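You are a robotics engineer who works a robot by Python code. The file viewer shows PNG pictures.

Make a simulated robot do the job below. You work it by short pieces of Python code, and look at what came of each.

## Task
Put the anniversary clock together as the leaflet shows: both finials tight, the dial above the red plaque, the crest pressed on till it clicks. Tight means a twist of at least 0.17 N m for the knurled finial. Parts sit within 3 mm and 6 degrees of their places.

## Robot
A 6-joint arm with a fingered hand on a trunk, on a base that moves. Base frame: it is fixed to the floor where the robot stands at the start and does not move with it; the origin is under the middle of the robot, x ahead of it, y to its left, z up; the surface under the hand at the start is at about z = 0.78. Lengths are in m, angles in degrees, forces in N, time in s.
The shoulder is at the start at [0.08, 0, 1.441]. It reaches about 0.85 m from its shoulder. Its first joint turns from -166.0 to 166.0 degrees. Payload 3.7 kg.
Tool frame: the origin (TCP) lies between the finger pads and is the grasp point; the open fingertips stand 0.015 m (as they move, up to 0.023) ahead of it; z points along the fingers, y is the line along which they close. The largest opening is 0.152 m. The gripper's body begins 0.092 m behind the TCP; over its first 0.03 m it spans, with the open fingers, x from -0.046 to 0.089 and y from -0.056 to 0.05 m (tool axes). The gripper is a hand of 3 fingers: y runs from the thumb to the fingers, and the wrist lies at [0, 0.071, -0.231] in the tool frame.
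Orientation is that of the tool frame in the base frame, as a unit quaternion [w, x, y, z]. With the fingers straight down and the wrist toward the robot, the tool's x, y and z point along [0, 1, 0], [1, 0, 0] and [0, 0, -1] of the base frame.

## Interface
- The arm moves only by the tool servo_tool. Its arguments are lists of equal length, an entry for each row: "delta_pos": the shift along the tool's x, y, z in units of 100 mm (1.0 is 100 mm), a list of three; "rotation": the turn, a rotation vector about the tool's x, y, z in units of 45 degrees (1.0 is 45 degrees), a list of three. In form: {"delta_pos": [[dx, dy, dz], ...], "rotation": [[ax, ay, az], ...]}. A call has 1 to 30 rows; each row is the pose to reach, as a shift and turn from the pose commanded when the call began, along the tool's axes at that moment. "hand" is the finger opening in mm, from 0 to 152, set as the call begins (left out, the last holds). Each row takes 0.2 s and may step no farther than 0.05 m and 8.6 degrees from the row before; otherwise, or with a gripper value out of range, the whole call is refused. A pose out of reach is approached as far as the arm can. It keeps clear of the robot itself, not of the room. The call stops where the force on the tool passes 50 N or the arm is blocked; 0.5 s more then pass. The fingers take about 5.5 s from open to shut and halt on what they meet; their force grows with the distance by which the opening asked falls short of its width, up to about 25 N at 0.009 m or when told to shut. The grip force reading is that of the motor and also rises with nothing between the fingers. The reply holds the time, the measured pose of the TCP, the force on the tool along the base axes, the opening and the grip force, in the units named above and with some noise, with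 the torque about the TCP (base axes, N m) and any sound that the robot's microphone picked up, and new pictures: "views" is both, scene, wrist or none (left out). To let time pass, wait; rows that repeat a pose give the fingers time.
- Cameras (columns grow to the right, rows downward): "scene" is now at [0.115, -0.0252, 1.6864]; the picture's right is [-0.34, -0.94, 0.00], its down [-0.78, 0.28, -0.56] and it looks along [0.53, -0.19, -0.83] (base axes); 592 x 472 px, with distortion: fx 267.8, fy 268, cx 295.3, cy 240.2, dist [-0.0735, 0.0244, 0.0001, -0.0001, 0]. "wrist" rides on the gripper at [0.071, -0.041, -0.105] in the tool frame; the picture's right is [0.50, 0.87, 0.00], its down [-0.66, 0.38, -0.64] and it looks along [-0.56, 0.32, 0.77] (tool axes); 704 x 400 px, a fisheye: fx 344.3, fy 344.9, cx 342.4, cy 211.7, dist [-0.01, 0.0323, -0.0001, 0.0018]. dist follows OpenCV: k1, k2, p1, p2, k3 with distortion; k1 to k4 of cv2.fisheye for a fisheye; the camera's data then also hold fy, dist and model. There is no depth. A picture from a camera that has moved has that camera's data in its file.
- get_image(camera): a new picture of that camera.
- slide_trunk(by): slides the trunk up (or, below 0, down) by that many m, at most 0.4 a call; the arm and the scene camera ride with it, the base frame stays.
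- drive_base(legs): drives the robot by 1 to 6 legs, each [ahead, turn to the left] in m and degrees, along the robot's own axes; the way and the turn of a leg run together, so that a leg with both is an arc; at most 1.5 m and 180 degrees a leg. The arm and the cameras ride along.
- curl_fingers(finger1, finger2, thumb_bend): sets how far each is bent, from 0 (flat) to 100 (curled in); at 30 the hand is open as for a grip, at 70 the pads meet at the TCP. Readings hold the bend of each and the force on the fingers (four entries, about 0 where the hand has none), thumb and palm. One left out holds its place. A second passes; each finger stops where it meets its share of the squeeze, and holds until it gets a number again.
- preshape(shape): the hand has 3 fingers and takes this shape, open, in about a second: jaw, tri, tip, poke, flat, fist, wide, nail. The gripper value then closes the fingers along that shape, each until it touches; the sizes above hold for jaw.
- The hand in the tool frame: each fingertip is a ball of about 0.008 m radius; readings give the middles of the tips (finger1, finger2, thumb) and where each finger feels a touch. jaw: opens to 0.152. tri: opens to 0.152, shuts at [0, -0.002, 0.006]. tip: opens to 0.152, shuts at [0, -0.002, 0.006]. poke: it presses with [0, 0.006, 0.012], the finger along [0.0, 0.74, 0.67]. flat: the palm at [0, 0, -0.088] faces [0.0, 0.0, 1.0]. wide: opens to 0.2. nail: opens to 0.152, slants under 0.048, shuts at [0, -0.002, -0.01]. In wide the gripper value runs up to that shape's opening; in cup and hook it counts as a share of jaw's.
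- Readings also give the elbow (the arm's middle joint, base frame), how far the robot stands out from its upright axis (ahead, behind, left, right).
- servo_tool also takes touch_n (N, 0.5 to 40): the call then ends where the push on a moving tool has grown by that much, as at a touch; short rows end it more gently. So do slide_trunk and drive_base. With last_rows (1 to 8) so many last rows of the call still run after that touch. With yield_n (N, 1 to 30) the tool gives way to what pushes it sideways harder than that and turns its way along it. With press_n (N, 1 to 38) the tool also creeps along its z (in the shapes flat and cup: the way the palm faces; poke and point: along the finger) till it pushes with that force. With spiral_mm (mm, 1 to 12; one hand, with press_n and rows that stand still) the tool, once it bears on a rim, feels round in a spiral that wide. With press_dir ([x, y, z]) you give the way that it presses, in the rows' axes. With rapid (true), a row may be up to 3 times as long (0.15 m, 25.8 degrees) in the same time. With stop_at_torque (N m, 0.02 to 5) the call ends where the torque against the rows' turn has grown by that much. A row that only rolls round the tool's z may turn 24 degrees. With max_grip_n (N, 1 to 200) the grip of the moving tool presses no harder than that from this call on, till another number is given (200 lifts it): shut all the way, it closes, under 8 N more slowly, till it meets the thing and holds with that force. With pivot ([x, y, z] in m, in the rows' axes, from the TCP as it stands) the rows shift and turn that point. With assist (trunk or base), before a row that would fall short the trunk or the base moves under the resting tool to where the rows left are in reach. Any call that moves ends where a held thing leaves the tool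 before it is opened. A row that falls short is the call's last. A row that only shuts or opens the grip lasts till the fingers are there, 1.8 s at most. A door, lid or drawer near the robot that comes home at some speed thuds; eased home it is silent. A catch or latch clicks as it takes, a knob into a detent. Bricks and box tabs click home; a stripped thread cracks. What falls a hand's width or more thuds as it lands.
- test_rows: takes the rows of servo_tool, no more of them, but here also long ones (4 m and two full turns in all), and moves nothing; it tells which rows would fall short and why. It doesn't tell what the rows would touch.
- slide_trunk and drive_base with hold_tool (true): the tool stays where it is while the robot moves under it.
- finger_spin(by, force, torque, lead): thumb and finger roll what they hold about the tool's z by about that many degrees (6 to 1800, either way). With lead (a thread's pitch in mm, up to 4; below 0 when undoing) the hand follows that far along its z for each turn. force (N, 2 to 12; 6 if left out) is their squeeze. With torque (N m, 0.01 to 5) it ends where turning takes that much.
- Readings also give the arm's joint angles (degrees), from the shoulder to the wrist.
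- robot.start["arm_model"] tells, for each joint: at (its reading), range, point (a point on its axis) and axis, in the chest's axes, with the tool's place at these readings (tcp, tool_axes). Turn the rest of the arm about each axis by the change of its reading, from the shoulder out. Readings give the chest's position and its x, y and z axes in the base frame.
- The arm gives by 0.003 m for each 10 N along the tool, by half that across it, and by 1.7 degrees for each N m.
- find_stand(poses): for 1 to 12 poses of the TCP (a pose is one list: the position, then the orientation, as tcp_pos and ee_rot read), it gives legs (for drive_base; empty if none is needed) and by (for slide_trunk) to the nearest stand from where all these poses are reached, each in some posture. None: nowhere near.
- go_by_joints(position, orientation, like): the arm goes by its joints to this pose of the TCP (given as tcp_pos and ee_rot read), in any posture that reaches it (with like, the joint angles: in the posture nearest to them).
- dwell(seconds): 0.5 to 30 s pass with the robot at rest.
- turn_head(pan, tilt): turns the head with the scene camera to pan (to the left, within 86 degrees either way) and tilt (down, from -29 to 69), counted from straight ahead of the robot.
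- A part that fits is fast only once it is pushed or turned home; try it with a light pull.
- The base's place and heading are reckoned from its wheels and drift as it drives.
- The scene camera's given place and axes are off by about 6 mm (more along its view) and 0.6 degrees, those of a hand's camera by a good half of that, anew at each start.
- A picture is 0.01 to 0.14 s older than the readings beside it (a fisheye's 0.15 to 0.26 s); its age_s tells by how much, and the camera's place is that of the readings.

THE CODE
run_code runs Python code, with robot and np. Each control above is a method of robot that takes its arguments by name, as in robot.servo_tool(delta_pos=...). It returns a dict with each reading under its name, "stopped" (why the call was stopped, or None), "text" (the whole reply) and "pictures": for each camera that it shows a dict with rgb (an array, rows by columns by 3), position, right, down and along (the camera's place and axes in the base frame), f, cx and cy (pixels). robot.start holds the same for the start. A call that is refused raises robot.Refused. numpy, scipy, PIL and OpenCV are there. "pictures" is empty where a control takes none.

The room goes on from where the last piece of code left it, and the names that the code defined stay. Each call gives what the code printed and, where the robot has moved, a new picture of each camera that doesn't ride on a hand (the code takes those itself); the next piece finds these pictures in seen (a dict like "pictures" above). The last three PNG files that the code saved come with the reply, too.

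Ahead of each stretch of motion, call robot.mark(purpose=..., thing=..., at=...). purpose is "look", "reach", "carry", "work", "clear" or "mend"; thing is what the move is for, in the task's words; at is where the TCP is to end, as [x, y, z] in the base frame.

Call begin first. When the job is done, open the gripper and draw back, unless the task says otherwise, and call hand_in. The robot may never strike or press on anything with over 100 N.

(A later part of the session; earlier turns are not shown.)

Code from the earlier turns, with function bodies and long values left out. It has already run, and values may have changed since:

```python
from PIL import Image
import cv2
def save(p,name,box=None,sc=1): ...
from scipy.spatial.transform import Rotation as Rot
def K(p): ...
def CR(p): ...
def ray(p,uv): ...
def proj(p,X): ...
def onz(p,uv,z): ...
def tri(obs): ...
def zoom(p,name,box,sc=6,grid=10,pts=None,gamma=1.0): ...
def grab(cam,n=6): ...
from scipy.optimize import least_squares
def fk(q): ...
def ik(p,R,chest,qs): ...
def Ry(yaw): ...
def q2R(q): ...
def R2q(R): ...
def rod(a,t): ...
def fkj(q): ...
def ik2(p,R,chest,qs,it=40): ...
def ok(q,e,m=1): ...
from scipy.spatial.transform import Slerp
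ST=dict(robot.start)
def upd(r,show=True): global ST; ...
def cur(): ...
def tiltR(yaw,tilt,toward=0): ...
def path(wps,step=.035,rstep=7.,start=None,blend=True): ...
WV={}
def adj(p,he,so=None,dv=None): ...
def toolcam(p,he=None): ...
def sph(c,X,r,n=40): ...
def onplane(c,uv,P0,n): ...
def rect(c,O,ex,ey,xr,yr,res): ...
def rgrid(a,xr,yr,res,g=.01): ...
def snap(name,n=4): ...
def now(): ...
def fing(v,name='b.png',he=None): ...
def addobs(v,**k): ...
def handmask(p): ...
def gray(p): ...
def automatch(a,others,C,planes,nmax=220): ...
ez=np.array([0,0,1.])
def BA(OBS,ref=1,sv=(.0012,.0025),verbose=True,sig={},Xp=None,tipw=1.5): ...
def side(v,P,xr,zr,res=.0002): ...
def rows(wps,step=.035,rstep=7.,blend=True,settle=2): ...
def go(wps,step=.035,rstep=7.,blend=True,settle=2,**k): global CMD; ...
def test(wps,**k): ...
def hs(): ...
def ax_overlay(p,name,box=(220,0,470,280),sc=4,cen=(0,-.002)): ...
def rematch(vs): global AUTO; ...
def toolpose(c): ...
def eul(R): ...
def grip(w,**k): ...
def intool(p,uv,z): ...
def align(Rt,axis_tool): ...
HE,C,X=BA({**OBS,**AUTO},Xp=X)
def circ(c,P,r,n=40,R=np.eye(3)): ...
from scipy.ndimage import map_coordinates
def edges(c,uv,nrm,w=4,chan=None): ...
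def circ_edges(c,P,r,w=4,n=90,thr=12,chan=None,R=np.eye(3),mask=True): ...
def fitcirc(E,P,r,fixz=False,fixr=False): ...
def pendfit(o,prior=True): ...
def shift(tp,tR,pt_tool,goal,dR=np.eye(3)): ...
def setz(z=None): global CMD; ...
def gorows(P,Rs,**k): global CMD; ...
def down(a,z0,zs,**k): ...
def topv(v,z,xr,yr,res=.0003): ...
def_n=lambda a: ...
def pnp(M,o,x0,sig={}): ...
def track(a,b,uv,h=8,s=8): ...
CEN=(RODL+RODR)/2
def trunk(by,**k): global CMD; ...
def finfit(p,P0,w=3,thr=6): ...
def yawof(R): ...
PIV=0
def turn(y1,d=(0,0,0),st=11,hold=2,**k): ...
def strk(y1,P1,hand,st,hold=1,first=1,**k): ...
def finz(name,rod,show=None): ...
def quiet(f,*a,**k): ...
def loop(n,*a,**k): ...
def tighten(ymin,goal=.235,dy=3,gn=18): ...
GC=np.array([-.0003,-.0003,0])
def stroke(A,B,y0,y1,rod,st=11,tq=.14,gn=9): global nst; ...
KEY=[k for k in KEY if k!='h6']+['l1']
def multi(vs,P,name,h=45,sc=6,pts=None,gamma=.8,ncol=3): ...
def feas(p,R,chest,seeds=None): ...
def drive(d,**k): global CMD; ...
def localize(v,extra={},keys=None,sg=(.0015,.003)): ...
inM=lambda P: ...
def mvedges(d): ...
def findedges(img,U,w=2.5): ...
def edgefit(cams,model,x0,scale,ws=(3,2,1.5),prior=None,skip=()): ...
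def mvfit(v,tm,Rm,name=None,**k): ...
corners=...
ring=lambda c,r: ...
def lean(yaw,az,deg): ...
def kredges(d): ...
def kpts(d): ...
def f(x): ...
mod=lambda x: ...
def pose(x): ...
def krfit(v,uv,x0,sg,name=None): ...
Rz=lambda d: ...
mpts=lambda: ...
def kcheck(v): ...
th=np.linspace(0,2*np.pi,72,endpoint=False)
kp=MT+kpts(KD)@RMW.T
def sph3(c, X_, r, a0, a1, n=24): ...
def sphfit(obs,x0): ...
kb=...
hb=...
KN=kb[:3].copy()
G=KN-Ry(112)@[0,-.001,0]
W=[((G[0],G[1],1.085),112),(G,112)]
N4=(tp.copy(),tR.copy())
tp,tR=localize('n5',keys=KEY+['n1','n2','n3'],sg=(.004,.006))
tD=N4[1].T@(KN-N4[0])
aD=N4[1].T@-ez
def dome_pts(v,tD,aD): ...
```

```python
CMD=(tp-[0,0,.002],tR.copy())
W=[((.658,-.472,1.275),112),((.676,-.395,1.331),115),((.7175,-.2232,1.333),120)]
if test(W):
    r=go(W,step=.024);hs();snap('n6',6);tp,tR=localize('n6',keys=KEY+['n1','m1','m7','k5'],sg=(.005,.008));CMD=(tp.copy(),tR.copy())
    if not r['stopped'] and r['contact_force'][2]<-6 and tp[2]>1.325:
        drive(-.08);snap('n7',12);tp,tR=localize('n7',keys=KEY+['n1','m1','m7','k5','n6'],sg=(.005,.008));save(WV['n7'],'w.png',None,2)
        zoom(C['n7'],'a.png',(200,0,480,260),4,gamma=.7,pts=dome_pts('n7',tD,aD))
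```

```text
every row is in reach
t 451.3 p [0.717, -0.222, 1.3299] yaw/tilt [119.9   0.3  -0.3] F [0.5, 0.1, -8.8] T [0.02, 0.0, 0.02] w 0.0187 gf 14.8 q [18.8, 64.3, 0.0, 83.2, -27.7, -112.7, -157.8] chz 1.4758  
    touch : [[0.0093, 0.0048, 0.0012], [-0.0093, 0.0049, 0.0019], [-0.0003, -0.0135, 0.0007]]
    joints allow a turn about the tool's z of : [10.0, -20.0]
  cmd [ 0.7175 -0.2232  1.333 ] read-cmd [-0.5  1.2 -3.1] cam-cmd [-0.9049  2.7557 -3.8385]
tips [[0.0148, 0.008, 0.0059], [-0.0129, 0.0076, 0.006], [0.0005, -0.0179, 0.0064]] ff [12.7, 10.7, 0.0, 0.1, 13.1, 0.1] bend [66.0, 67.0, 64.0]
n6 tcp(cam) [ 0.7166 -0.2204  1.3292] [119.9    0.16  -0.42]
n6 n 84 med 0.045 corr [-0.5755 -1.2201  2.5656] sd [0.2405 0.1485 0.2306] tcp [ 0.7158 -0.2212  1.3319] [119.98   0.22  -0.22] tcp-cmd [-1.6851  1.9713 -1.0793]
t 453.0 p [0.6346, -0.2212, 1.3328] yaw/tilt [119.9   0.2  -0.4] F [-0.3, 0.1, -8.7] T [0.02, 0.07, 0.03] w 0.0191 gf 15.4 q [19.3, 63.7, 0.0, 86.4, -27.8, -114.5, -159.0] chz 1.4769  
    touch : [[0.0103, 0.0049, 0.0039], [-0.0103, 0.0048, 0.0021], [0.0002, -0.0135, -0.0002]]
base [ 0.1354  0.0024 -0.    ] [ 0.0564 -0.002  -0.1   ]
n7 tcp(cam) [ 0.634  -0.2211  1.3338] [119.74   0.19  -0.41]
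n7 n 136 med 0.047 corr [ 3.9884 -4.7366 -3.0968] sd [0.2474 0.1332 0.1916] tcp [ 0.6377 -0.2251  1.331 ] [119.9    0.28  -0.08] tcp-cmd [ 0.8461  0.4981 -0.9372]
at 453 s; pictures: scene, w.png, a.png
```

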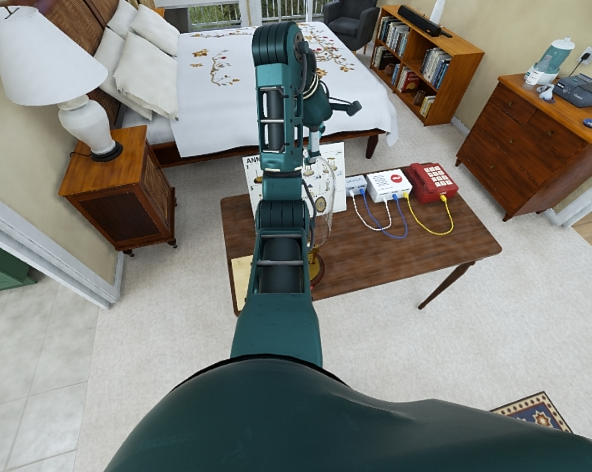

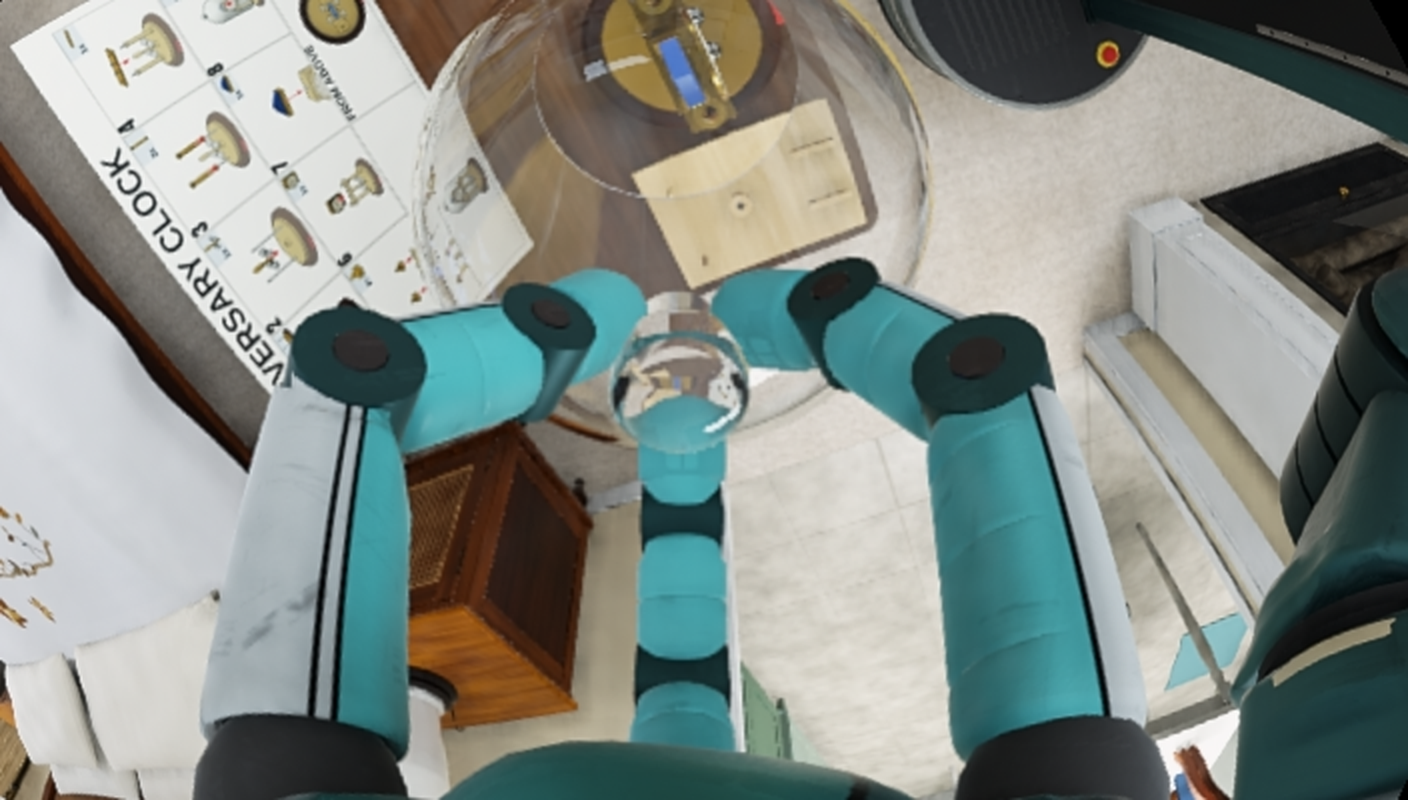

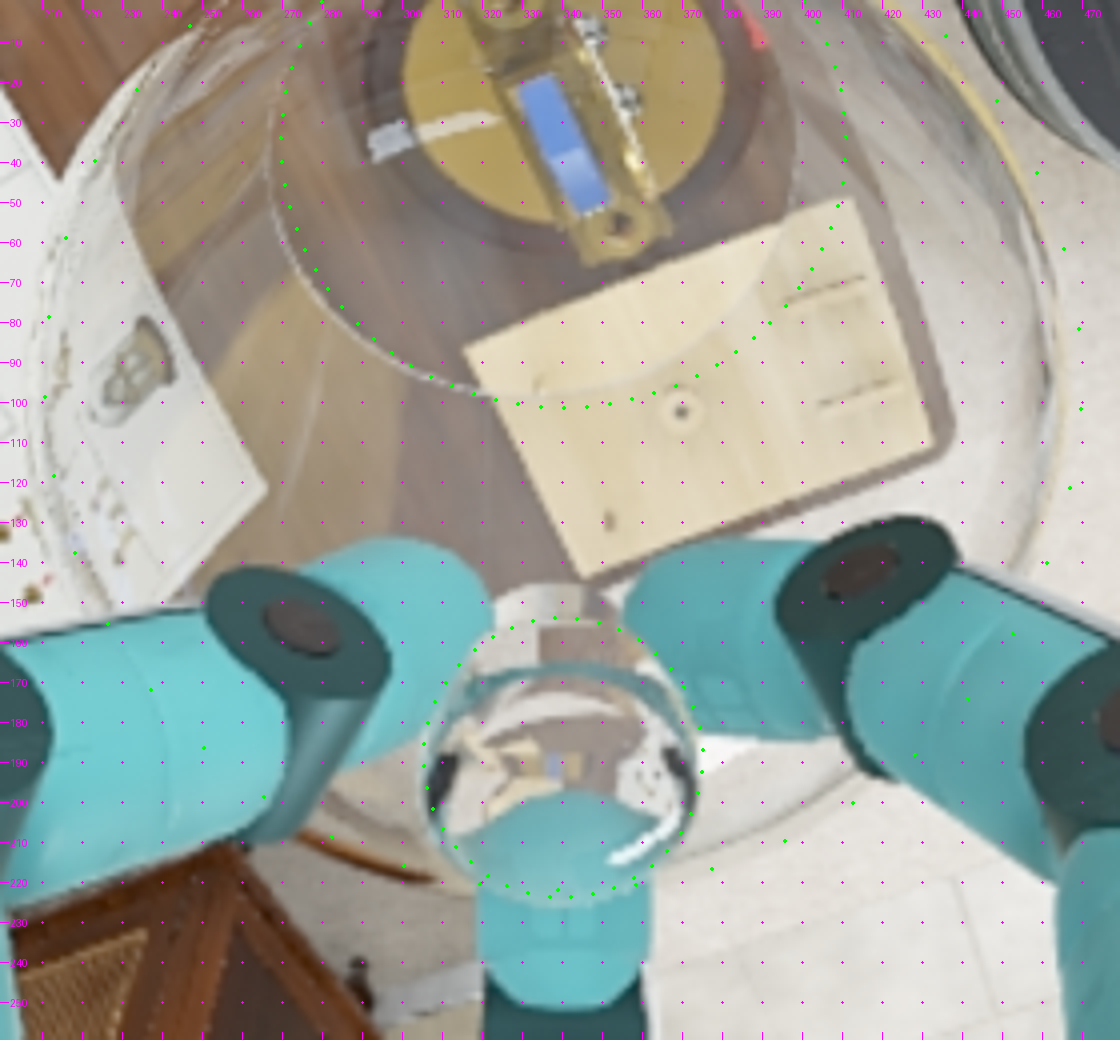

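```python
tc=toolcam(WV['n4']);cz=np.arctan2(-tc['position'][1],-tc['position'][0])
def rimfit(v,c0,r0,zr,fix_r=False,name=None,w=(7,2.5,2),amax=105):
    img=np.asarray(WV[v]['rgb'],float).mean(2);x=np.r_[c0,r0];an=cz+np.radians(np.arange(-amax,amax+1,3.))
    for ww in w:
        s=np.arange(-ww-2,ww+2.01,.1)*1e-3;Pn=[];Wt=[]
        for a_ in an:
            pr=np.mean([map_coordinates(img,proj(tc,np.c_[x[0]+(x[2]+s)*np.cos(a_+d),x[1]+(x[2]+s)*np.sin(a_+d),zr+0*s])[:,::-1].T,order=3,prefilter=False) for d in np.radians([-1.5,-.75,0,.75,1.5])],0)
            rid=np.minimum(pr[20:-20]-pr[:-40],pr[20:-20]-pr[40:]);i=rid.argmax();rr=x[2]+s[20+i];Pn.append([x[0]+rr*np.cos(a_),x[1]+rr*np.sin(a_)]);Wt.append(np.clip((rid[i]-1.5)/6,0,1))
        Pn=np.array(Pn);Wt=np.array(Wt)
        s_=least_squares(lambda y:np.r_[(np.hypot(*(Pn-y[:2]).T)-y[2])*1e3*Wt,(y[2]-r0)*(1e5 if fix_r else 1)],x,x_scale=1e-3,loss='cauchy',f_scale=.5);x=s_.x
    print(v,'rim',x*1e3,'n',Wt.sum().round(),'med',np.median(abs(s_.fun[:-1][Wt>.5])).round(2))
    if name: zoom(WV[v],name,(250,0,430,125),7,gamma=.8,pts=proj(tc,np.c_[Pn,zr+0*Wt][Wt>.3]))
    return np.r_[x[:2],zr]
rim4=tD+aD*.2837;print(rim4*1e3,tD*1e3)
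rimfit('n4',rim4[:2],.075,rim4[2]);rimfit('n5',rim4[:2]+[.002,.003],.075,rim4[2])
c7=intool(WV['n7'],proj(tc,rim4)+[-8,0],rim4[2]);rim=rimfit('n7',c7[:2],.075,rim4[2]-.001,name='a.png')
snap('n7b',6);rimfit('n7b',rim[:2],.075,rim[2])
print('rim-CEN',(tp+tR@rim-CEN)*1e3,'knob-CEN',(tp+tR@tD-CEN)*1e3)
zoom(C['n7'],'b.png',(280,0,400,75),9,gamma=.8,pts=proj(C['n7'],np.vstack([ring(np.r_[CEN[:2],.806],.0737),kp[:6],corners])))
```

```text
[  1.5753  -1.8597 281.9144] [ 0.4519 -0.2707 -1.7789]
n4 rim [ 1.1828 -1.831  74.8515] n 45.0 med 0.1
n5 rim [ 0.7458  3.2759 74.3258] n 60.0 med 0.28
n7 rim [-3.5372 -9.0557 74.8135] n 33.0 med 0.32
n7b tcp(cam) [ 0.634  -0.2211  1.3338] [119.74   0.19  -0.41]
n7b rim [-3.4779 -9.038  74.8744] n 33.0 med 0.33
rim-CEN [  6.4459  -8.3884 123.0431] knob-CEN [  0.013   -2.3882 405.7642]
at 453 s; pictures: a.png, b.png
```

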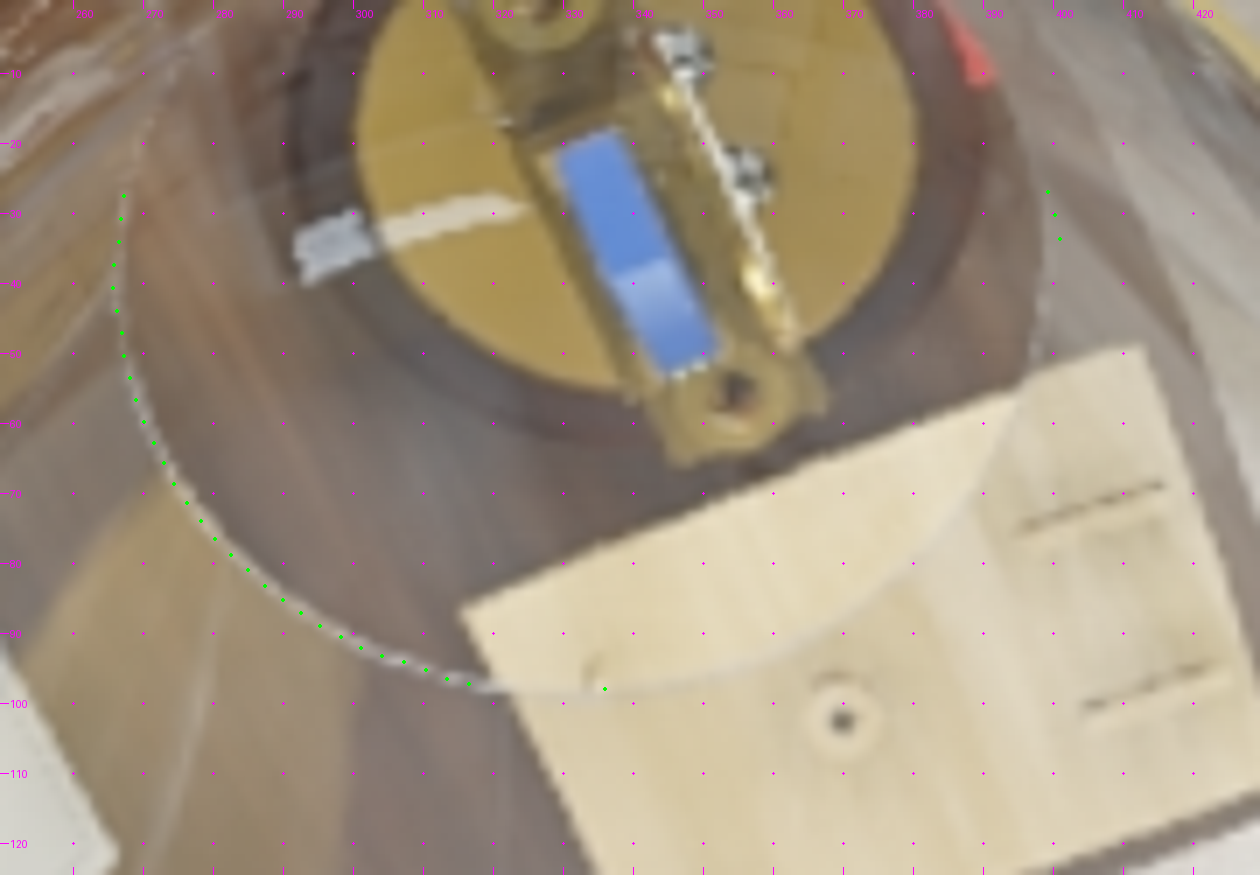

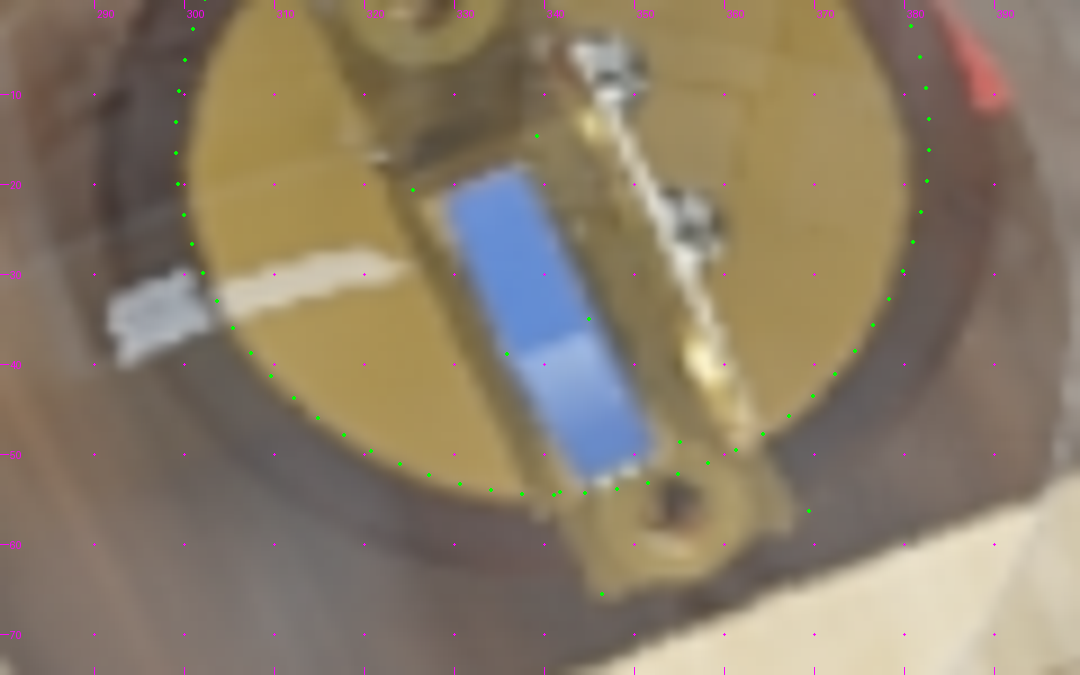

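```python
CMD=(tp.copy(),tR.copy());tD2=tD+[.0002,.0005,-.001];rb=np.array([.0004,0,0])
def dome_goal(rim,z,tR):
    Rg=align(tR,rim+rb-tD2);return np.r_[CEN[:2],z]-Rg@(rim+rb),Rg
Pg,Rg=dome_goal(rim,.955,tR);print(Pg,eul(Rg))
W=[(Pg+[0,0,.05],Rg),(Pg,Rg)]
def dcheck(v,rim):
    snap(v,12);tp,tR=localize(v,keys=KEY+['n1','m1','m7','k5','n6'],sg=(.006,.008));rim=rimfit(v,rim[:2],.0748,rim[2],fix_r=True,name='a.png')
    print('rim-CEN',(tp+tR@(rim+rb)-np.r_[CEN[:2],0])*1e3,'knob-CEN',(tp+tR@tD2-np.r_[CEN[:2],0])*1e3);return tp,tR,rim
if test(W+[(Pg-[0,0,.165],Rg)]):
    go(W,step=.014);hs();tp,tR,rim=dcheck('n8',rim)
    zoom(C['n8'],'b.png',(260,0,420,110),7,gamma=.8,pts=proj(C['n8'],np.vstack([ring(np.r_[CEN[:2],.806],.0737),kp[:6],corners])))
```

```text
[ 0.638  -0.223   1.2361] [119.89   1.6    1.24]
every row is in reach
t 456.3 p [0.6363, -0.2215, 1.2359] yaw/tilt [120.    1.5   0.9] F [0.6, 0.1, -8.5] T [0.03, 0.02, -0.01] w 0.0203 gf 14.8 q [19.5, 52.3, 0.0, 87.5, -25.4, -107.0, -154.4] chz 1.4771  
    touch : [[0.0102, 0.0052, 0.0014], [-0.0089, 0.0051, 0.002], [-0.0002, -0.0143, -0.0001]]
    joints allow a turn about the tool's z of : [30.0, -20.0]
  cmd [ 0.638  -0.223   1.2361] read-cmd [-1.7006  1.5122 -0.1771] cam-cmd [-3.0274  2.0033 -1.4809]
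tips [[0.0127, 0.0079, 0.005], [-0.0133, 0.0077, 0.0052], [0.0, -0.0168, 0.005]] ff [12.2, 11.9, 0.1, 0.0, 12.4, 0.0] bend [67.0, 67.0, 64.0]
n8 tcp(cam) [ 0.635  -0.221   1.2346] [119.85   1.57   0.87]
n8 n 132 med 0.048 corr [-0.552   0.5347  1.8849] sd [0.1941 0.107  0.1303] tcp [ 0.6345 -0.2201  1.2367] [119.93   1.48   1.03] tcp-cmd [-3.5077  2.8962  0.6573]
n8 rim [-5.7397 -7.7857 74.7999] n 32.0 med 0.28
rim-CEN [ -1.6366   4.0503 955.666 ] knob-CEN [  -3.5147    2.9073 1239.5273]
at 456 s; pictures: scene, a.png, b.png
```

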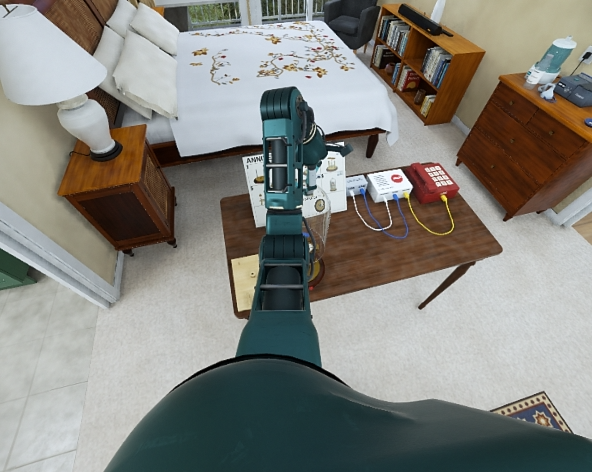

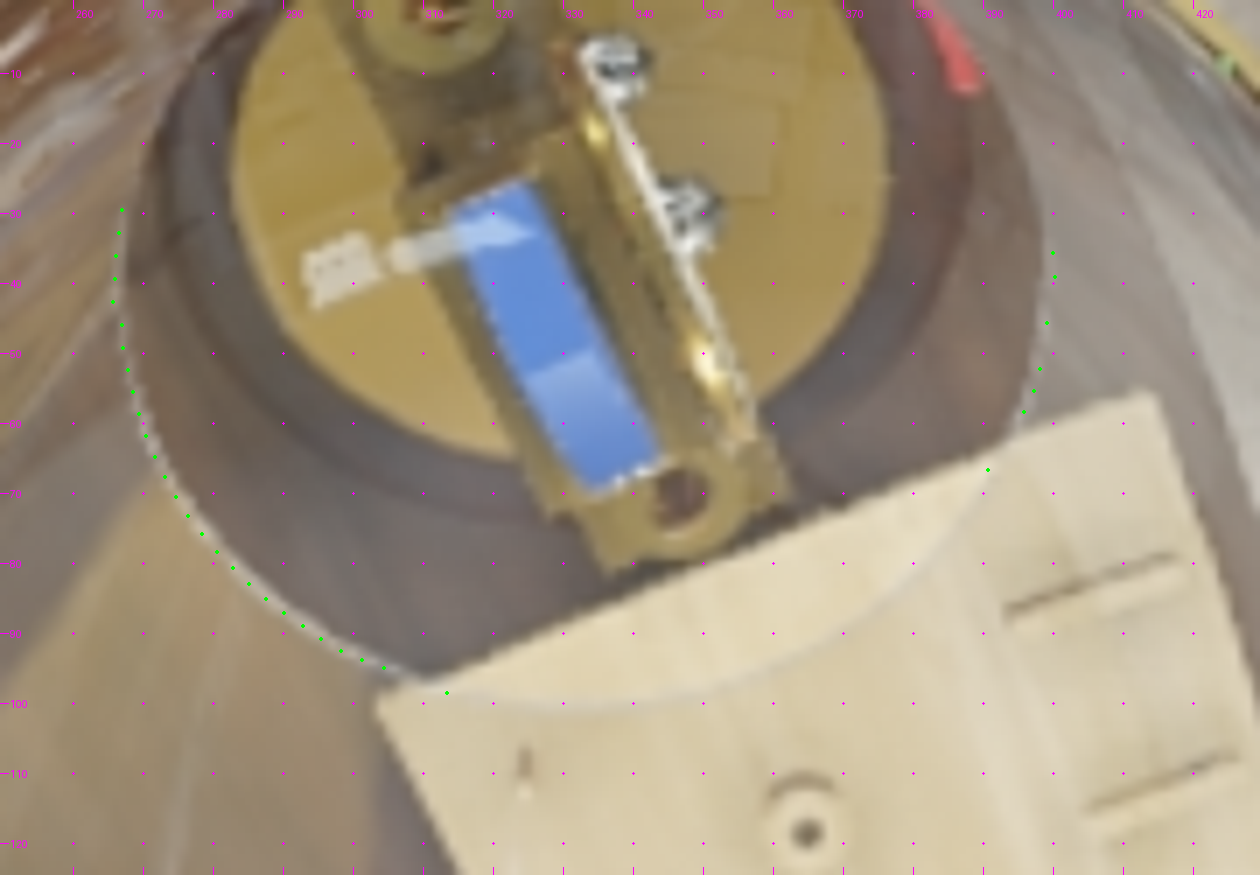

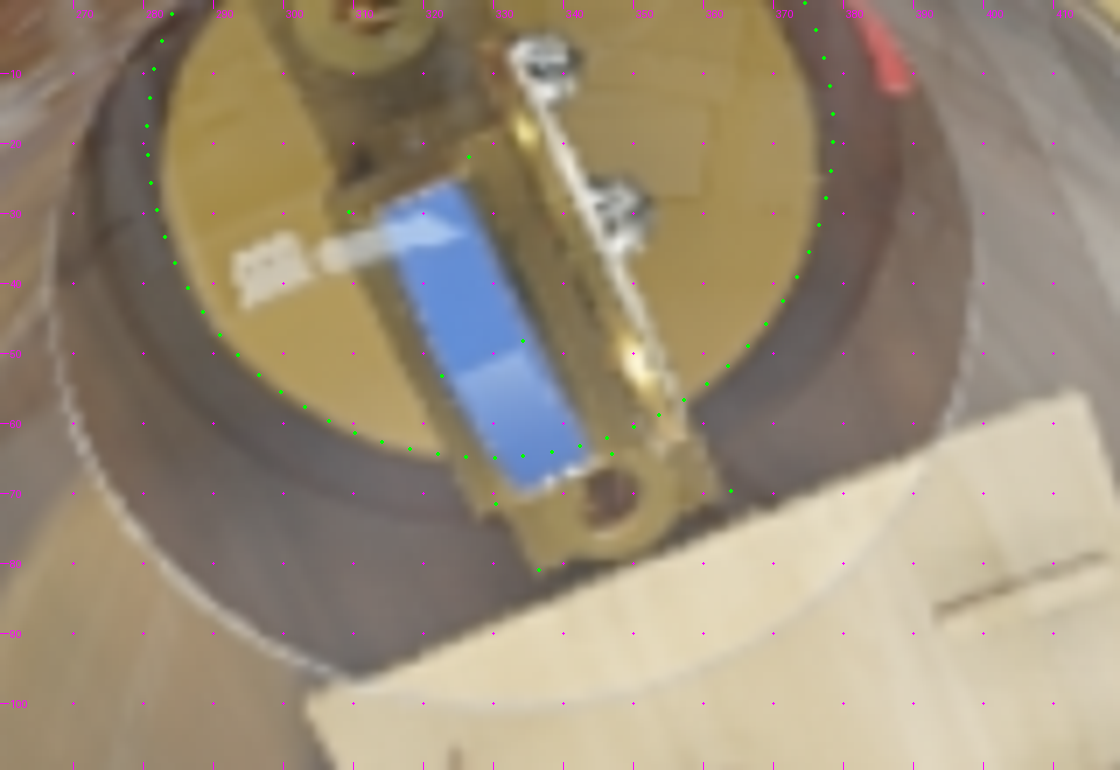

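```python
CMD=(tp.copy(),tR.copy());Pg,Rg=dome_goal(rim,.814,tR);print(Pg,eul(Rg))
r=go([(Pg+[0,0,.118],Rg),(Pg,Rg)],step=.009,touch_n=4);hs();tp,tR,rim=dcheck('n9',rim)
zoom(C['n9'],'b.png',(245,0,425,125),7,gamma=.8,pts=proj(C['n9'],np.vstack([ring(np.r_[CEN[:2],.806],.0737),kp[:6],corners])))
```

```text
[ 0.638  -0.223   1.0951] [119.93   1.86   0.8 ]
t 462.9 p [0.64, -0.2245, 1.0936] yaw/tilt [119.9   2.    0.5] F [-0.3, 1.1, -8.5] T [0.02, 0.02, 0.02] w 0.0195 gf 14.7 q [19.5, 40.1, 0.0, 78.1, -24.7, -87.6, -145.6] chz 1.4771  
    touch : [[0.0096, 0.0051, 0.0027], [-0.0089, 0.0048, 0.003], [-0.0002, -0.0142, 0.0004]]
    joints allow a turn about the tool's z of : [70.0, -20.0]
  cmd [ 0.638  -0.223   1.0951] read-cmd [ 2.011  -1.4655 -1.4723] cam-cmd [ 1.5862 -1.3228 -1.3392]
tips [[0.0127, 0.0079, 0.005], [-0.0133, 0.0077, 0.0052], [0.0, -0.0168, 0.005]] ff [11.4, 12.3, 0.0, 0.0, 11.8, 0.0] bend [67.0, 67.0, 64.0]
n9 tcp(cam) [ 0.6396 -0.2244  1.0937] [119.77   1.99   0.65]
n9 n 138 med 0.053 corr [-1.7472  0.8684  0.1072] sd [0.1039 0.0684 0.0698] tcp [ 0.6376 -0.2233  1.0939] [119.94   2.04   0.71] tcp-cmd [-0.4311 -0.2253 -1.1766]
n9 rim [-3.3134 -9.9133 74.8   ] n 39.0 med 0.3
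rim-CEN [ -2.3544  -3.7042 812.8262] knob-CEN [  -0.4223   -0.2212 1096.6953]
at 463 s; pictures: scene, a.png, b.png
```

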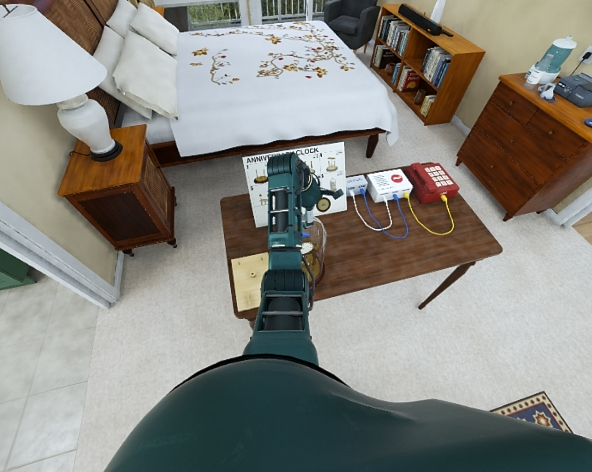

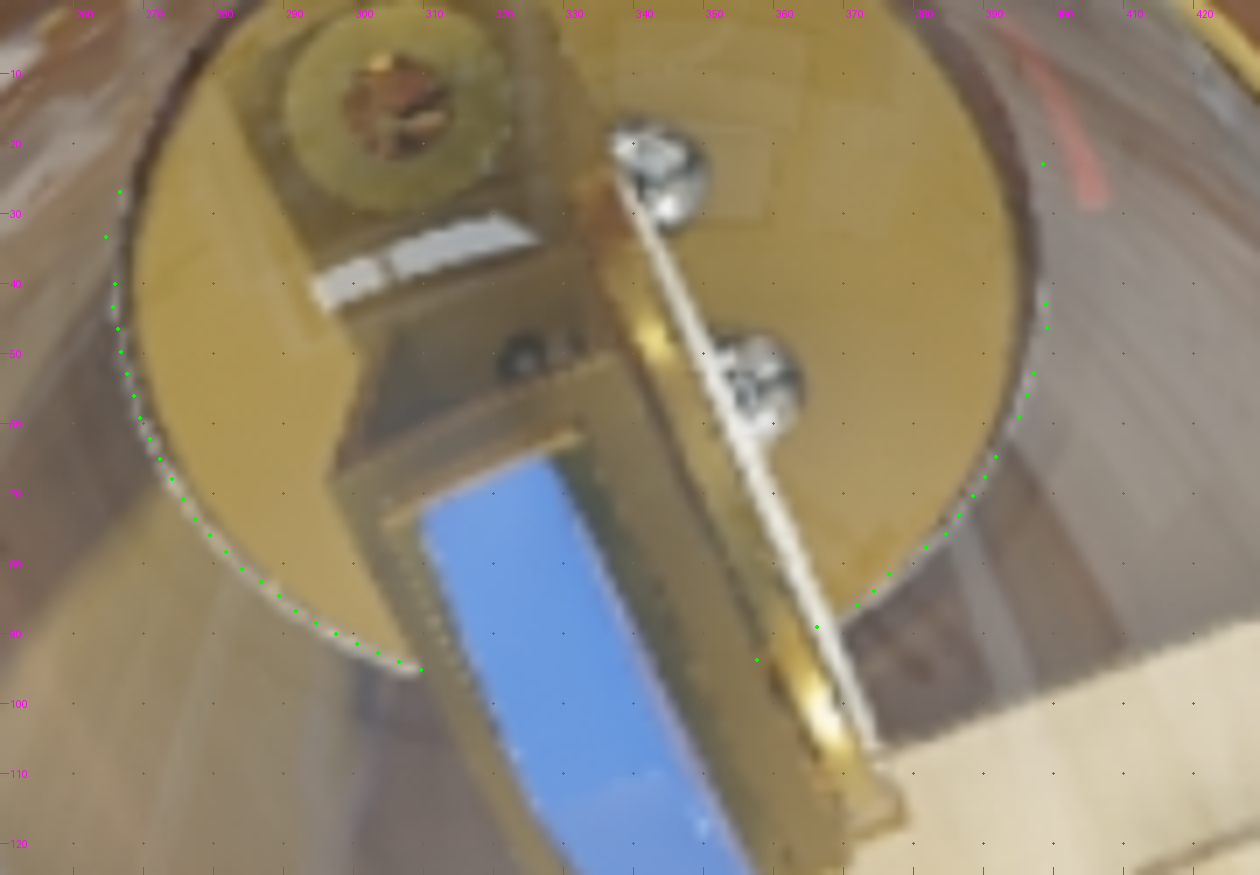

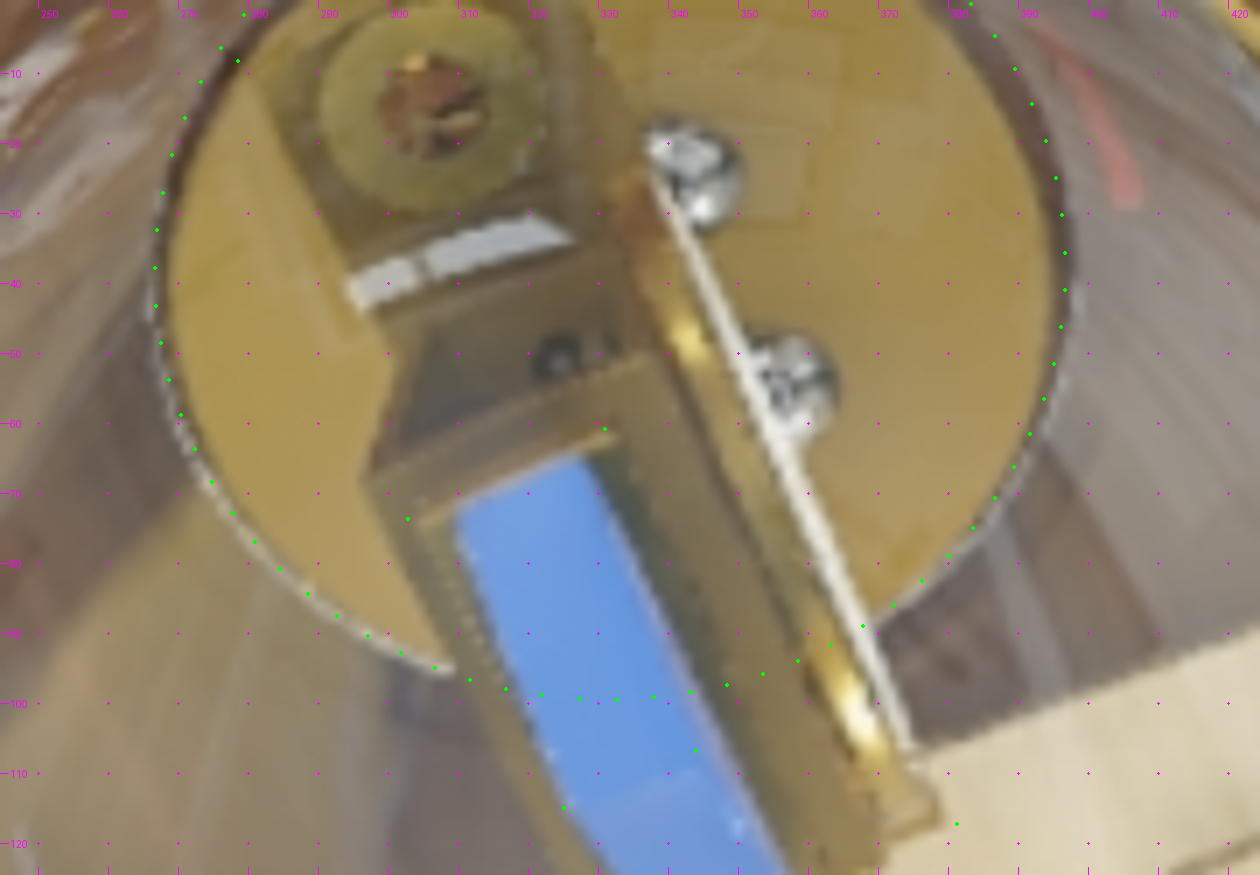

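```python
def discfit(v,c0=(0,0)):
    c=C[v];img=np.asarray(c['rgb'],float);Y=(img[...,0]+img[...,1])/2-img[...,2];d=np.r_[CEN[:2],0]-c['position'];a0=np.arctan2(d[1],d[0]);Pn=[]
    for a_ in a0+np.radians(np.r_[np.arange(-126,-64,3.),np.arange(66,127,3.)]):
        s=np.arange(.066,.078,.0001);pr=np.mean([map_coordinates(Y,proj(c,np.c_[CEN[0]+s*np.cos(a_+q),CEN[1]+s*np.sin(a_+q),.806+0*s])[:,::-1].T,order=3,prefilter=False,mode='nearest') for q in(-.015,0,.015)],0)
        rr=s[np.gradient(pr).argmin()];Pn.append([rr*np.cos(a_),rr*np.sin(a_)])
    Pn=np.array(Pn);s=least_squares(lambda y:(np.hypot(*(Pn-y[:2]).T)-y[2])*1e3,[0,0,.072],x_scale=1e-3,loss='soft_l1',f_scale=.3);print(v,'disc apparent',s.x*1e3,np.median(abs(s.fun)).round(2),'radii',np.round(np.hypot(*Pn.T)*1e3,1));return s.x
for v in('n7','n8','n9'): discfit(v)
print((tp+tR@rim-np.r_[CEN[:2],0])*1e3);print(rimfit('n9',rim[:2],.0748,rim[2],w=(2.5,1.5),amax=88))
c=C['n9'];d=np.r_[CEN[:2],0]-c['position'];a0=np.arctan2(d[1],d[0]);an=a0+np.radians(np.arange(-135,135,.2));ims=[]
for z in(.806,.813):
    s=np.arange(.062,.086,.0001);A_,S_=np.meshgrid(an,s);U=proj(c,np.c_[CEN[0]+(S_*np.cos(A_)).ravel(),CEN[1]+(S_*np.sin(A_)).ravel(),z+0*S_.ravel()]).reshape(*S_.shape,2).astype(np.float32)
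    im=cv2.remap(c['rgb'].astype(np.float32),U[...,0],U[...,1],cv2.INTER_CUBIC);im=np.clip((im-40)*1.9,0,255).astype(np.uint8)
    for rr in(70,75,80): im[(rr-62)*10,::6]=(0,255,0)
    ims.append(im)
Image.fromarray(np.vstack(ims)).save('a.png')
```

```text
n7 disc apparent [ 4.5024  6.1696 70.3404] 0.39 radii [72.9 70.6 68.5 66.9 67.2 67.7 68.4 68.8 69.1 69.7 70.  70.5 71.1 71.6 71.9 72.2 72.2 72.4 72.8 73.2 74.  72.5 72.  71.8 71.5 71.2 70.7 70.  69.2 68.6 67.9
 67.2 66.6 66.  66.  66.  66.  66.  66.  66.  68.1 70.6]
n8 disc apparent [ 3.7906  6.4768 70.3953] 0.27 radii [70.3 67.9 66.  66.  66.  66.5 67.4 68.  68.5 69.1 69.4 69.7 70.1 70.5 71.  71.4 71.6 71.7 71.7 71.7 72.  73.2 73.1 72.6 72.4 71.8 71.3 70.9 70.3 69.9 69.8
 69.4 68.7 68.3 67.7 67.2 66.8 66.7 66.6 67.6 69.7 72. ]
n9 disc apparent [ 2.4609  4.0453 71.4242] 0.27 radii [69.4 69.5 69.2 69.4 69.9 70.1 70.1 70.5 70.8 71.1 71.4 71.7 71.8 71.9 72.  71.8 72.  72.  72.1 72.  71.9 72.9 72.8 72.7 72.5 72.1 71.8 71.7 71.5 71.1 71.1
 70.7 70.2 69.9 69.6 69.2 68.9 68.6 68.3 68.2 68.  67.9]
[ -2.008   -3.5044 812.8164]
n9 rim [ -3.0671 -10.1398  74.9645] n 36.0 med 0.28
[-0.0031 -0.0101  0.2809]
at 463 s; pictures: a.png
```

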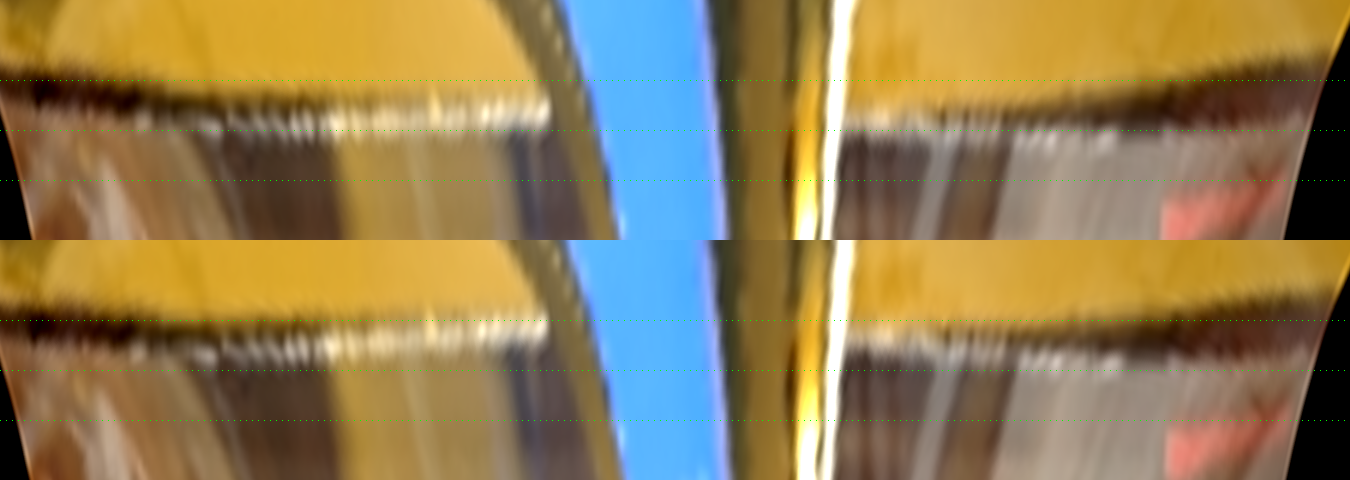

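```python
CMD=(tp.copy(),tR.copy());Rg=Slerp([0,1],Rot.from_matrix([tR,align(tR,rim+rb-tD2)]))(.6).as_matrix();Pg=np.r_[CEN[:2],.8095]-Rg@(rim+rb)
fr=[.15,.4,.7,.92,1,1];sl=Slerp([0,1],Rot.from_matrix([tR,Rg]))
r=gorows([tp+(Pg-tp)*f_ for f_ in fr],[sl(f_).as_matrix() for f_ in fr]);tp,tR,rim=dcheck('n10',rim)
def polar(v,name,z=.806):
    c=C[v];d=np.r_[CEN[:2],0]-c['position'];a0=np.arctan2(d[1],d[0]);an=a0+np.radians(np.arange(-135,135,.2))
    s=np.arange(.062,.086,.0001);A_,S_=np.meshgrid(an,s);U=proj(c,np.c_[CEN[0]+(S_*np.cos(A_)).ravel(),CEN[1]+(S_*np.sin(A_)).ravel(),z+0*S_.ravel()]).reshape(*S_.shape,2).astype(np.float32)
    im=cv2.remap(c['rgb'].astype(np.float32),U[...,0],U[...,1],cv2.INTER_CUBIC);im=np.clip((im-40)*1.9,0,255).astype(np.uint8)
    for rr in(70,75,80): im[(rr-62)*10,::6]=(0,255,0)
    Image.fromarray(im).save(name)
polar('n10','b.png')
```

```text
t 464.6 p [0.6409, -0.2218, 1.0909] yaw/tilt [119.8   2.1   1.1] F [-0.8, 1.3, -9.2] T [0.0, -0.05, 0.01] w 0.0195 gf 14.5 q [19.4, 40.1, 0.0, 77.5, -24.3, -87.4, -145.2] chz 1.4771  
    touch : [[0.0089, 0.0048, 0.0017], [-0.0087, 0.0049, 0.0019], [-0.0001, -0.0133, 0.0]]
    joints allow a turn about the tool's z of : [70.0, -20.0]
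n10 tcp(cam) [ 0.6401 -0.2209  1.0901] [119.82   2.13   1.1 ]
n10 n 130 med 0.052 corr [-1.8364 -0.3474  0.793 ] sd [0.1055 0.0701 0.0716] tcp [ 0.6383 -0.2209  1.0911] [119.94   2.03   1.24] tcp-cmd [-0.4796  0.7185  0.5488]
n10 rim [-3.271  -9.4086 74.8   ] n 33.0 med 0.2
rim-CEN [ -1.8727   1.648  810.0731] knob-CEN [   0.3043    2.1066 1093.9432]
at 465 s; pictures: scene, a.png, b.png
```

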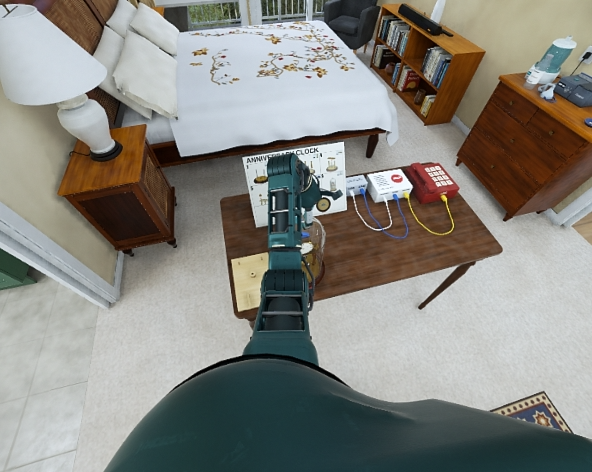

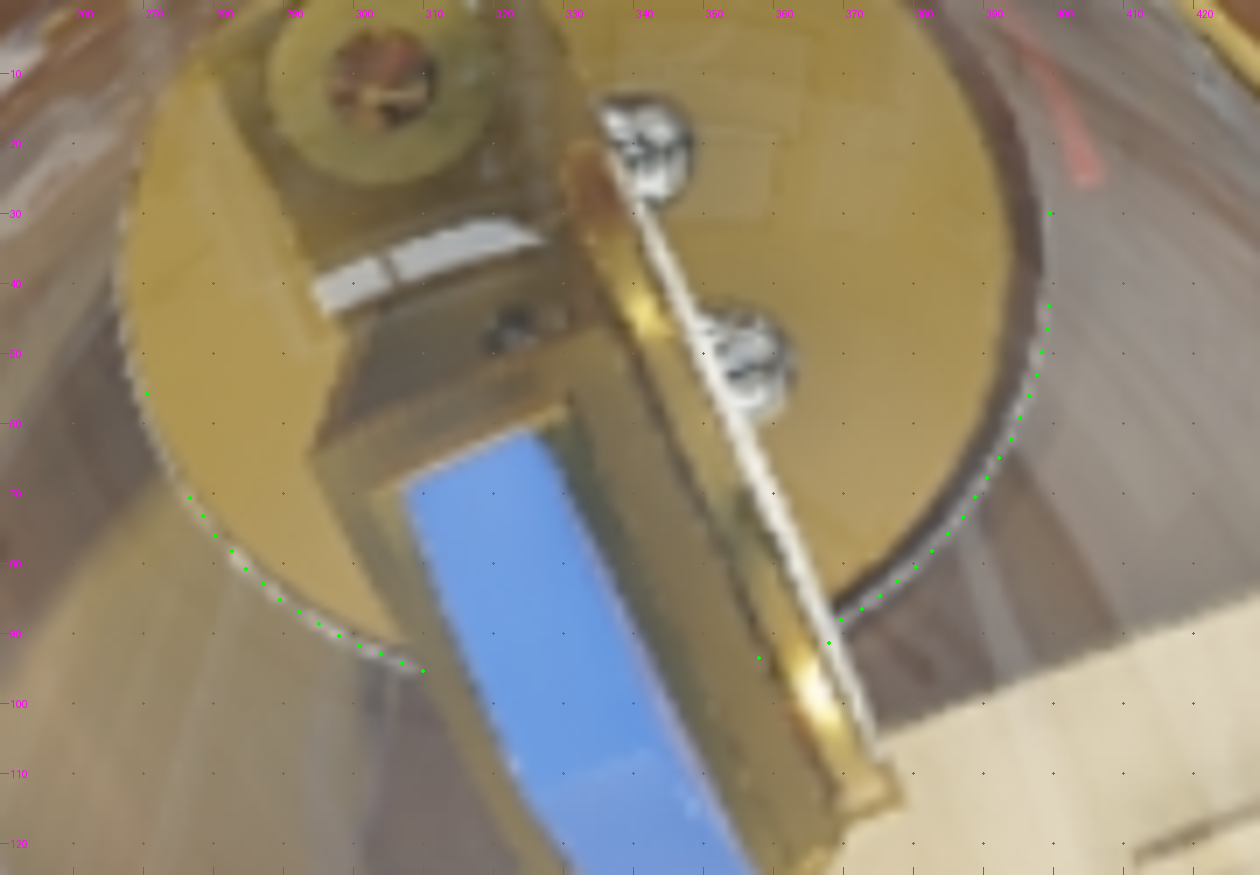

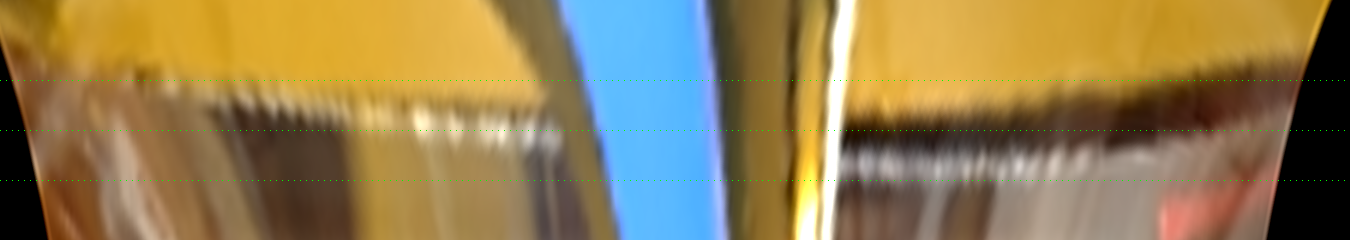

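```python
CMD=(tp.copy(),tR.copy());d=np.array([.0021,-.0014,0]);N10=tp.copy()
P=[tp+d*f_-[0,0,z] for f_,z in[(.5,.0004),(1,.001),(1,.002),(1,.003),(1,.004),(1,.005),(1,.0065),(1,.008),(1,.0095),(1,.011),(1,.0125),(1,.014),(1,.0155),(1,.017),(1,.0185)]]
r=gorows(P,tR,touch_n=6);hs();tp,tR,rim=dcheck('n11',rim);polar('n11','b.png')
```

```text
t 467.9 p [0.6437, -0.2229, 1.0778] yaw/tilt [119.8   2.1   1.1] F [-1.2, -0.3, -7.5] T [0.04, -0.02, -0.01] w 0.0198 gf 15.8 q [19.4, 40.0, 0.0, 75.1, -24.4, -85.0, -144.2] chz 1.477 STOP stopped in row 14: the force on the tool changed by as much as was asked; the commanded pose now lies on the row's line, as far along as the tool got
    touch : [[0.0096, 0.0042, 0.0017], [-0.0084, 0.0051, 0.0015], [-0.0001, -0.0135, -0.0016]]
    joints allow a turn about the tool's z of : [70.0, -20.0]
    stopped in row 14 : the force on the tool changed by as much as was asked; the commanded pose now lies on the row's line, as far along as the tool got
cmd z 1.0779980687268071
tips [[0.0127, 0.0079, 0.005], [-0.0133, 0.0077, 0.0052], [0.0, -0.0168, 0.005]] ff [12.3, 12.1, 0.0, 0.0, 11.4, 0.0] bend [67.0, 67.0, 64.0]
n11 tcp(cam) [ 0.6427 -0.2222  1.0788] [119.89   2.08   1.13]
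n11 n 121 med 0.053 corr [-1.796  -0.103   0.1632] sd [0.1084 0.0711 0.0714] tcp [ 0.6409 -0.222   1.0791] [119.94   2.02   1.25] tcp-cmd [0.5524 0.2605 1.1388]
n11 rim [ -0.5679 -11.4036  74.8   ] n 9.0 med 0.25
rim-CEN [ -0.5132  -2.5303 798.0444] knob-CEN [   2.9562    0.9667 1081.9346]
at 468 s; pictures: scene, a.png, b.png
```

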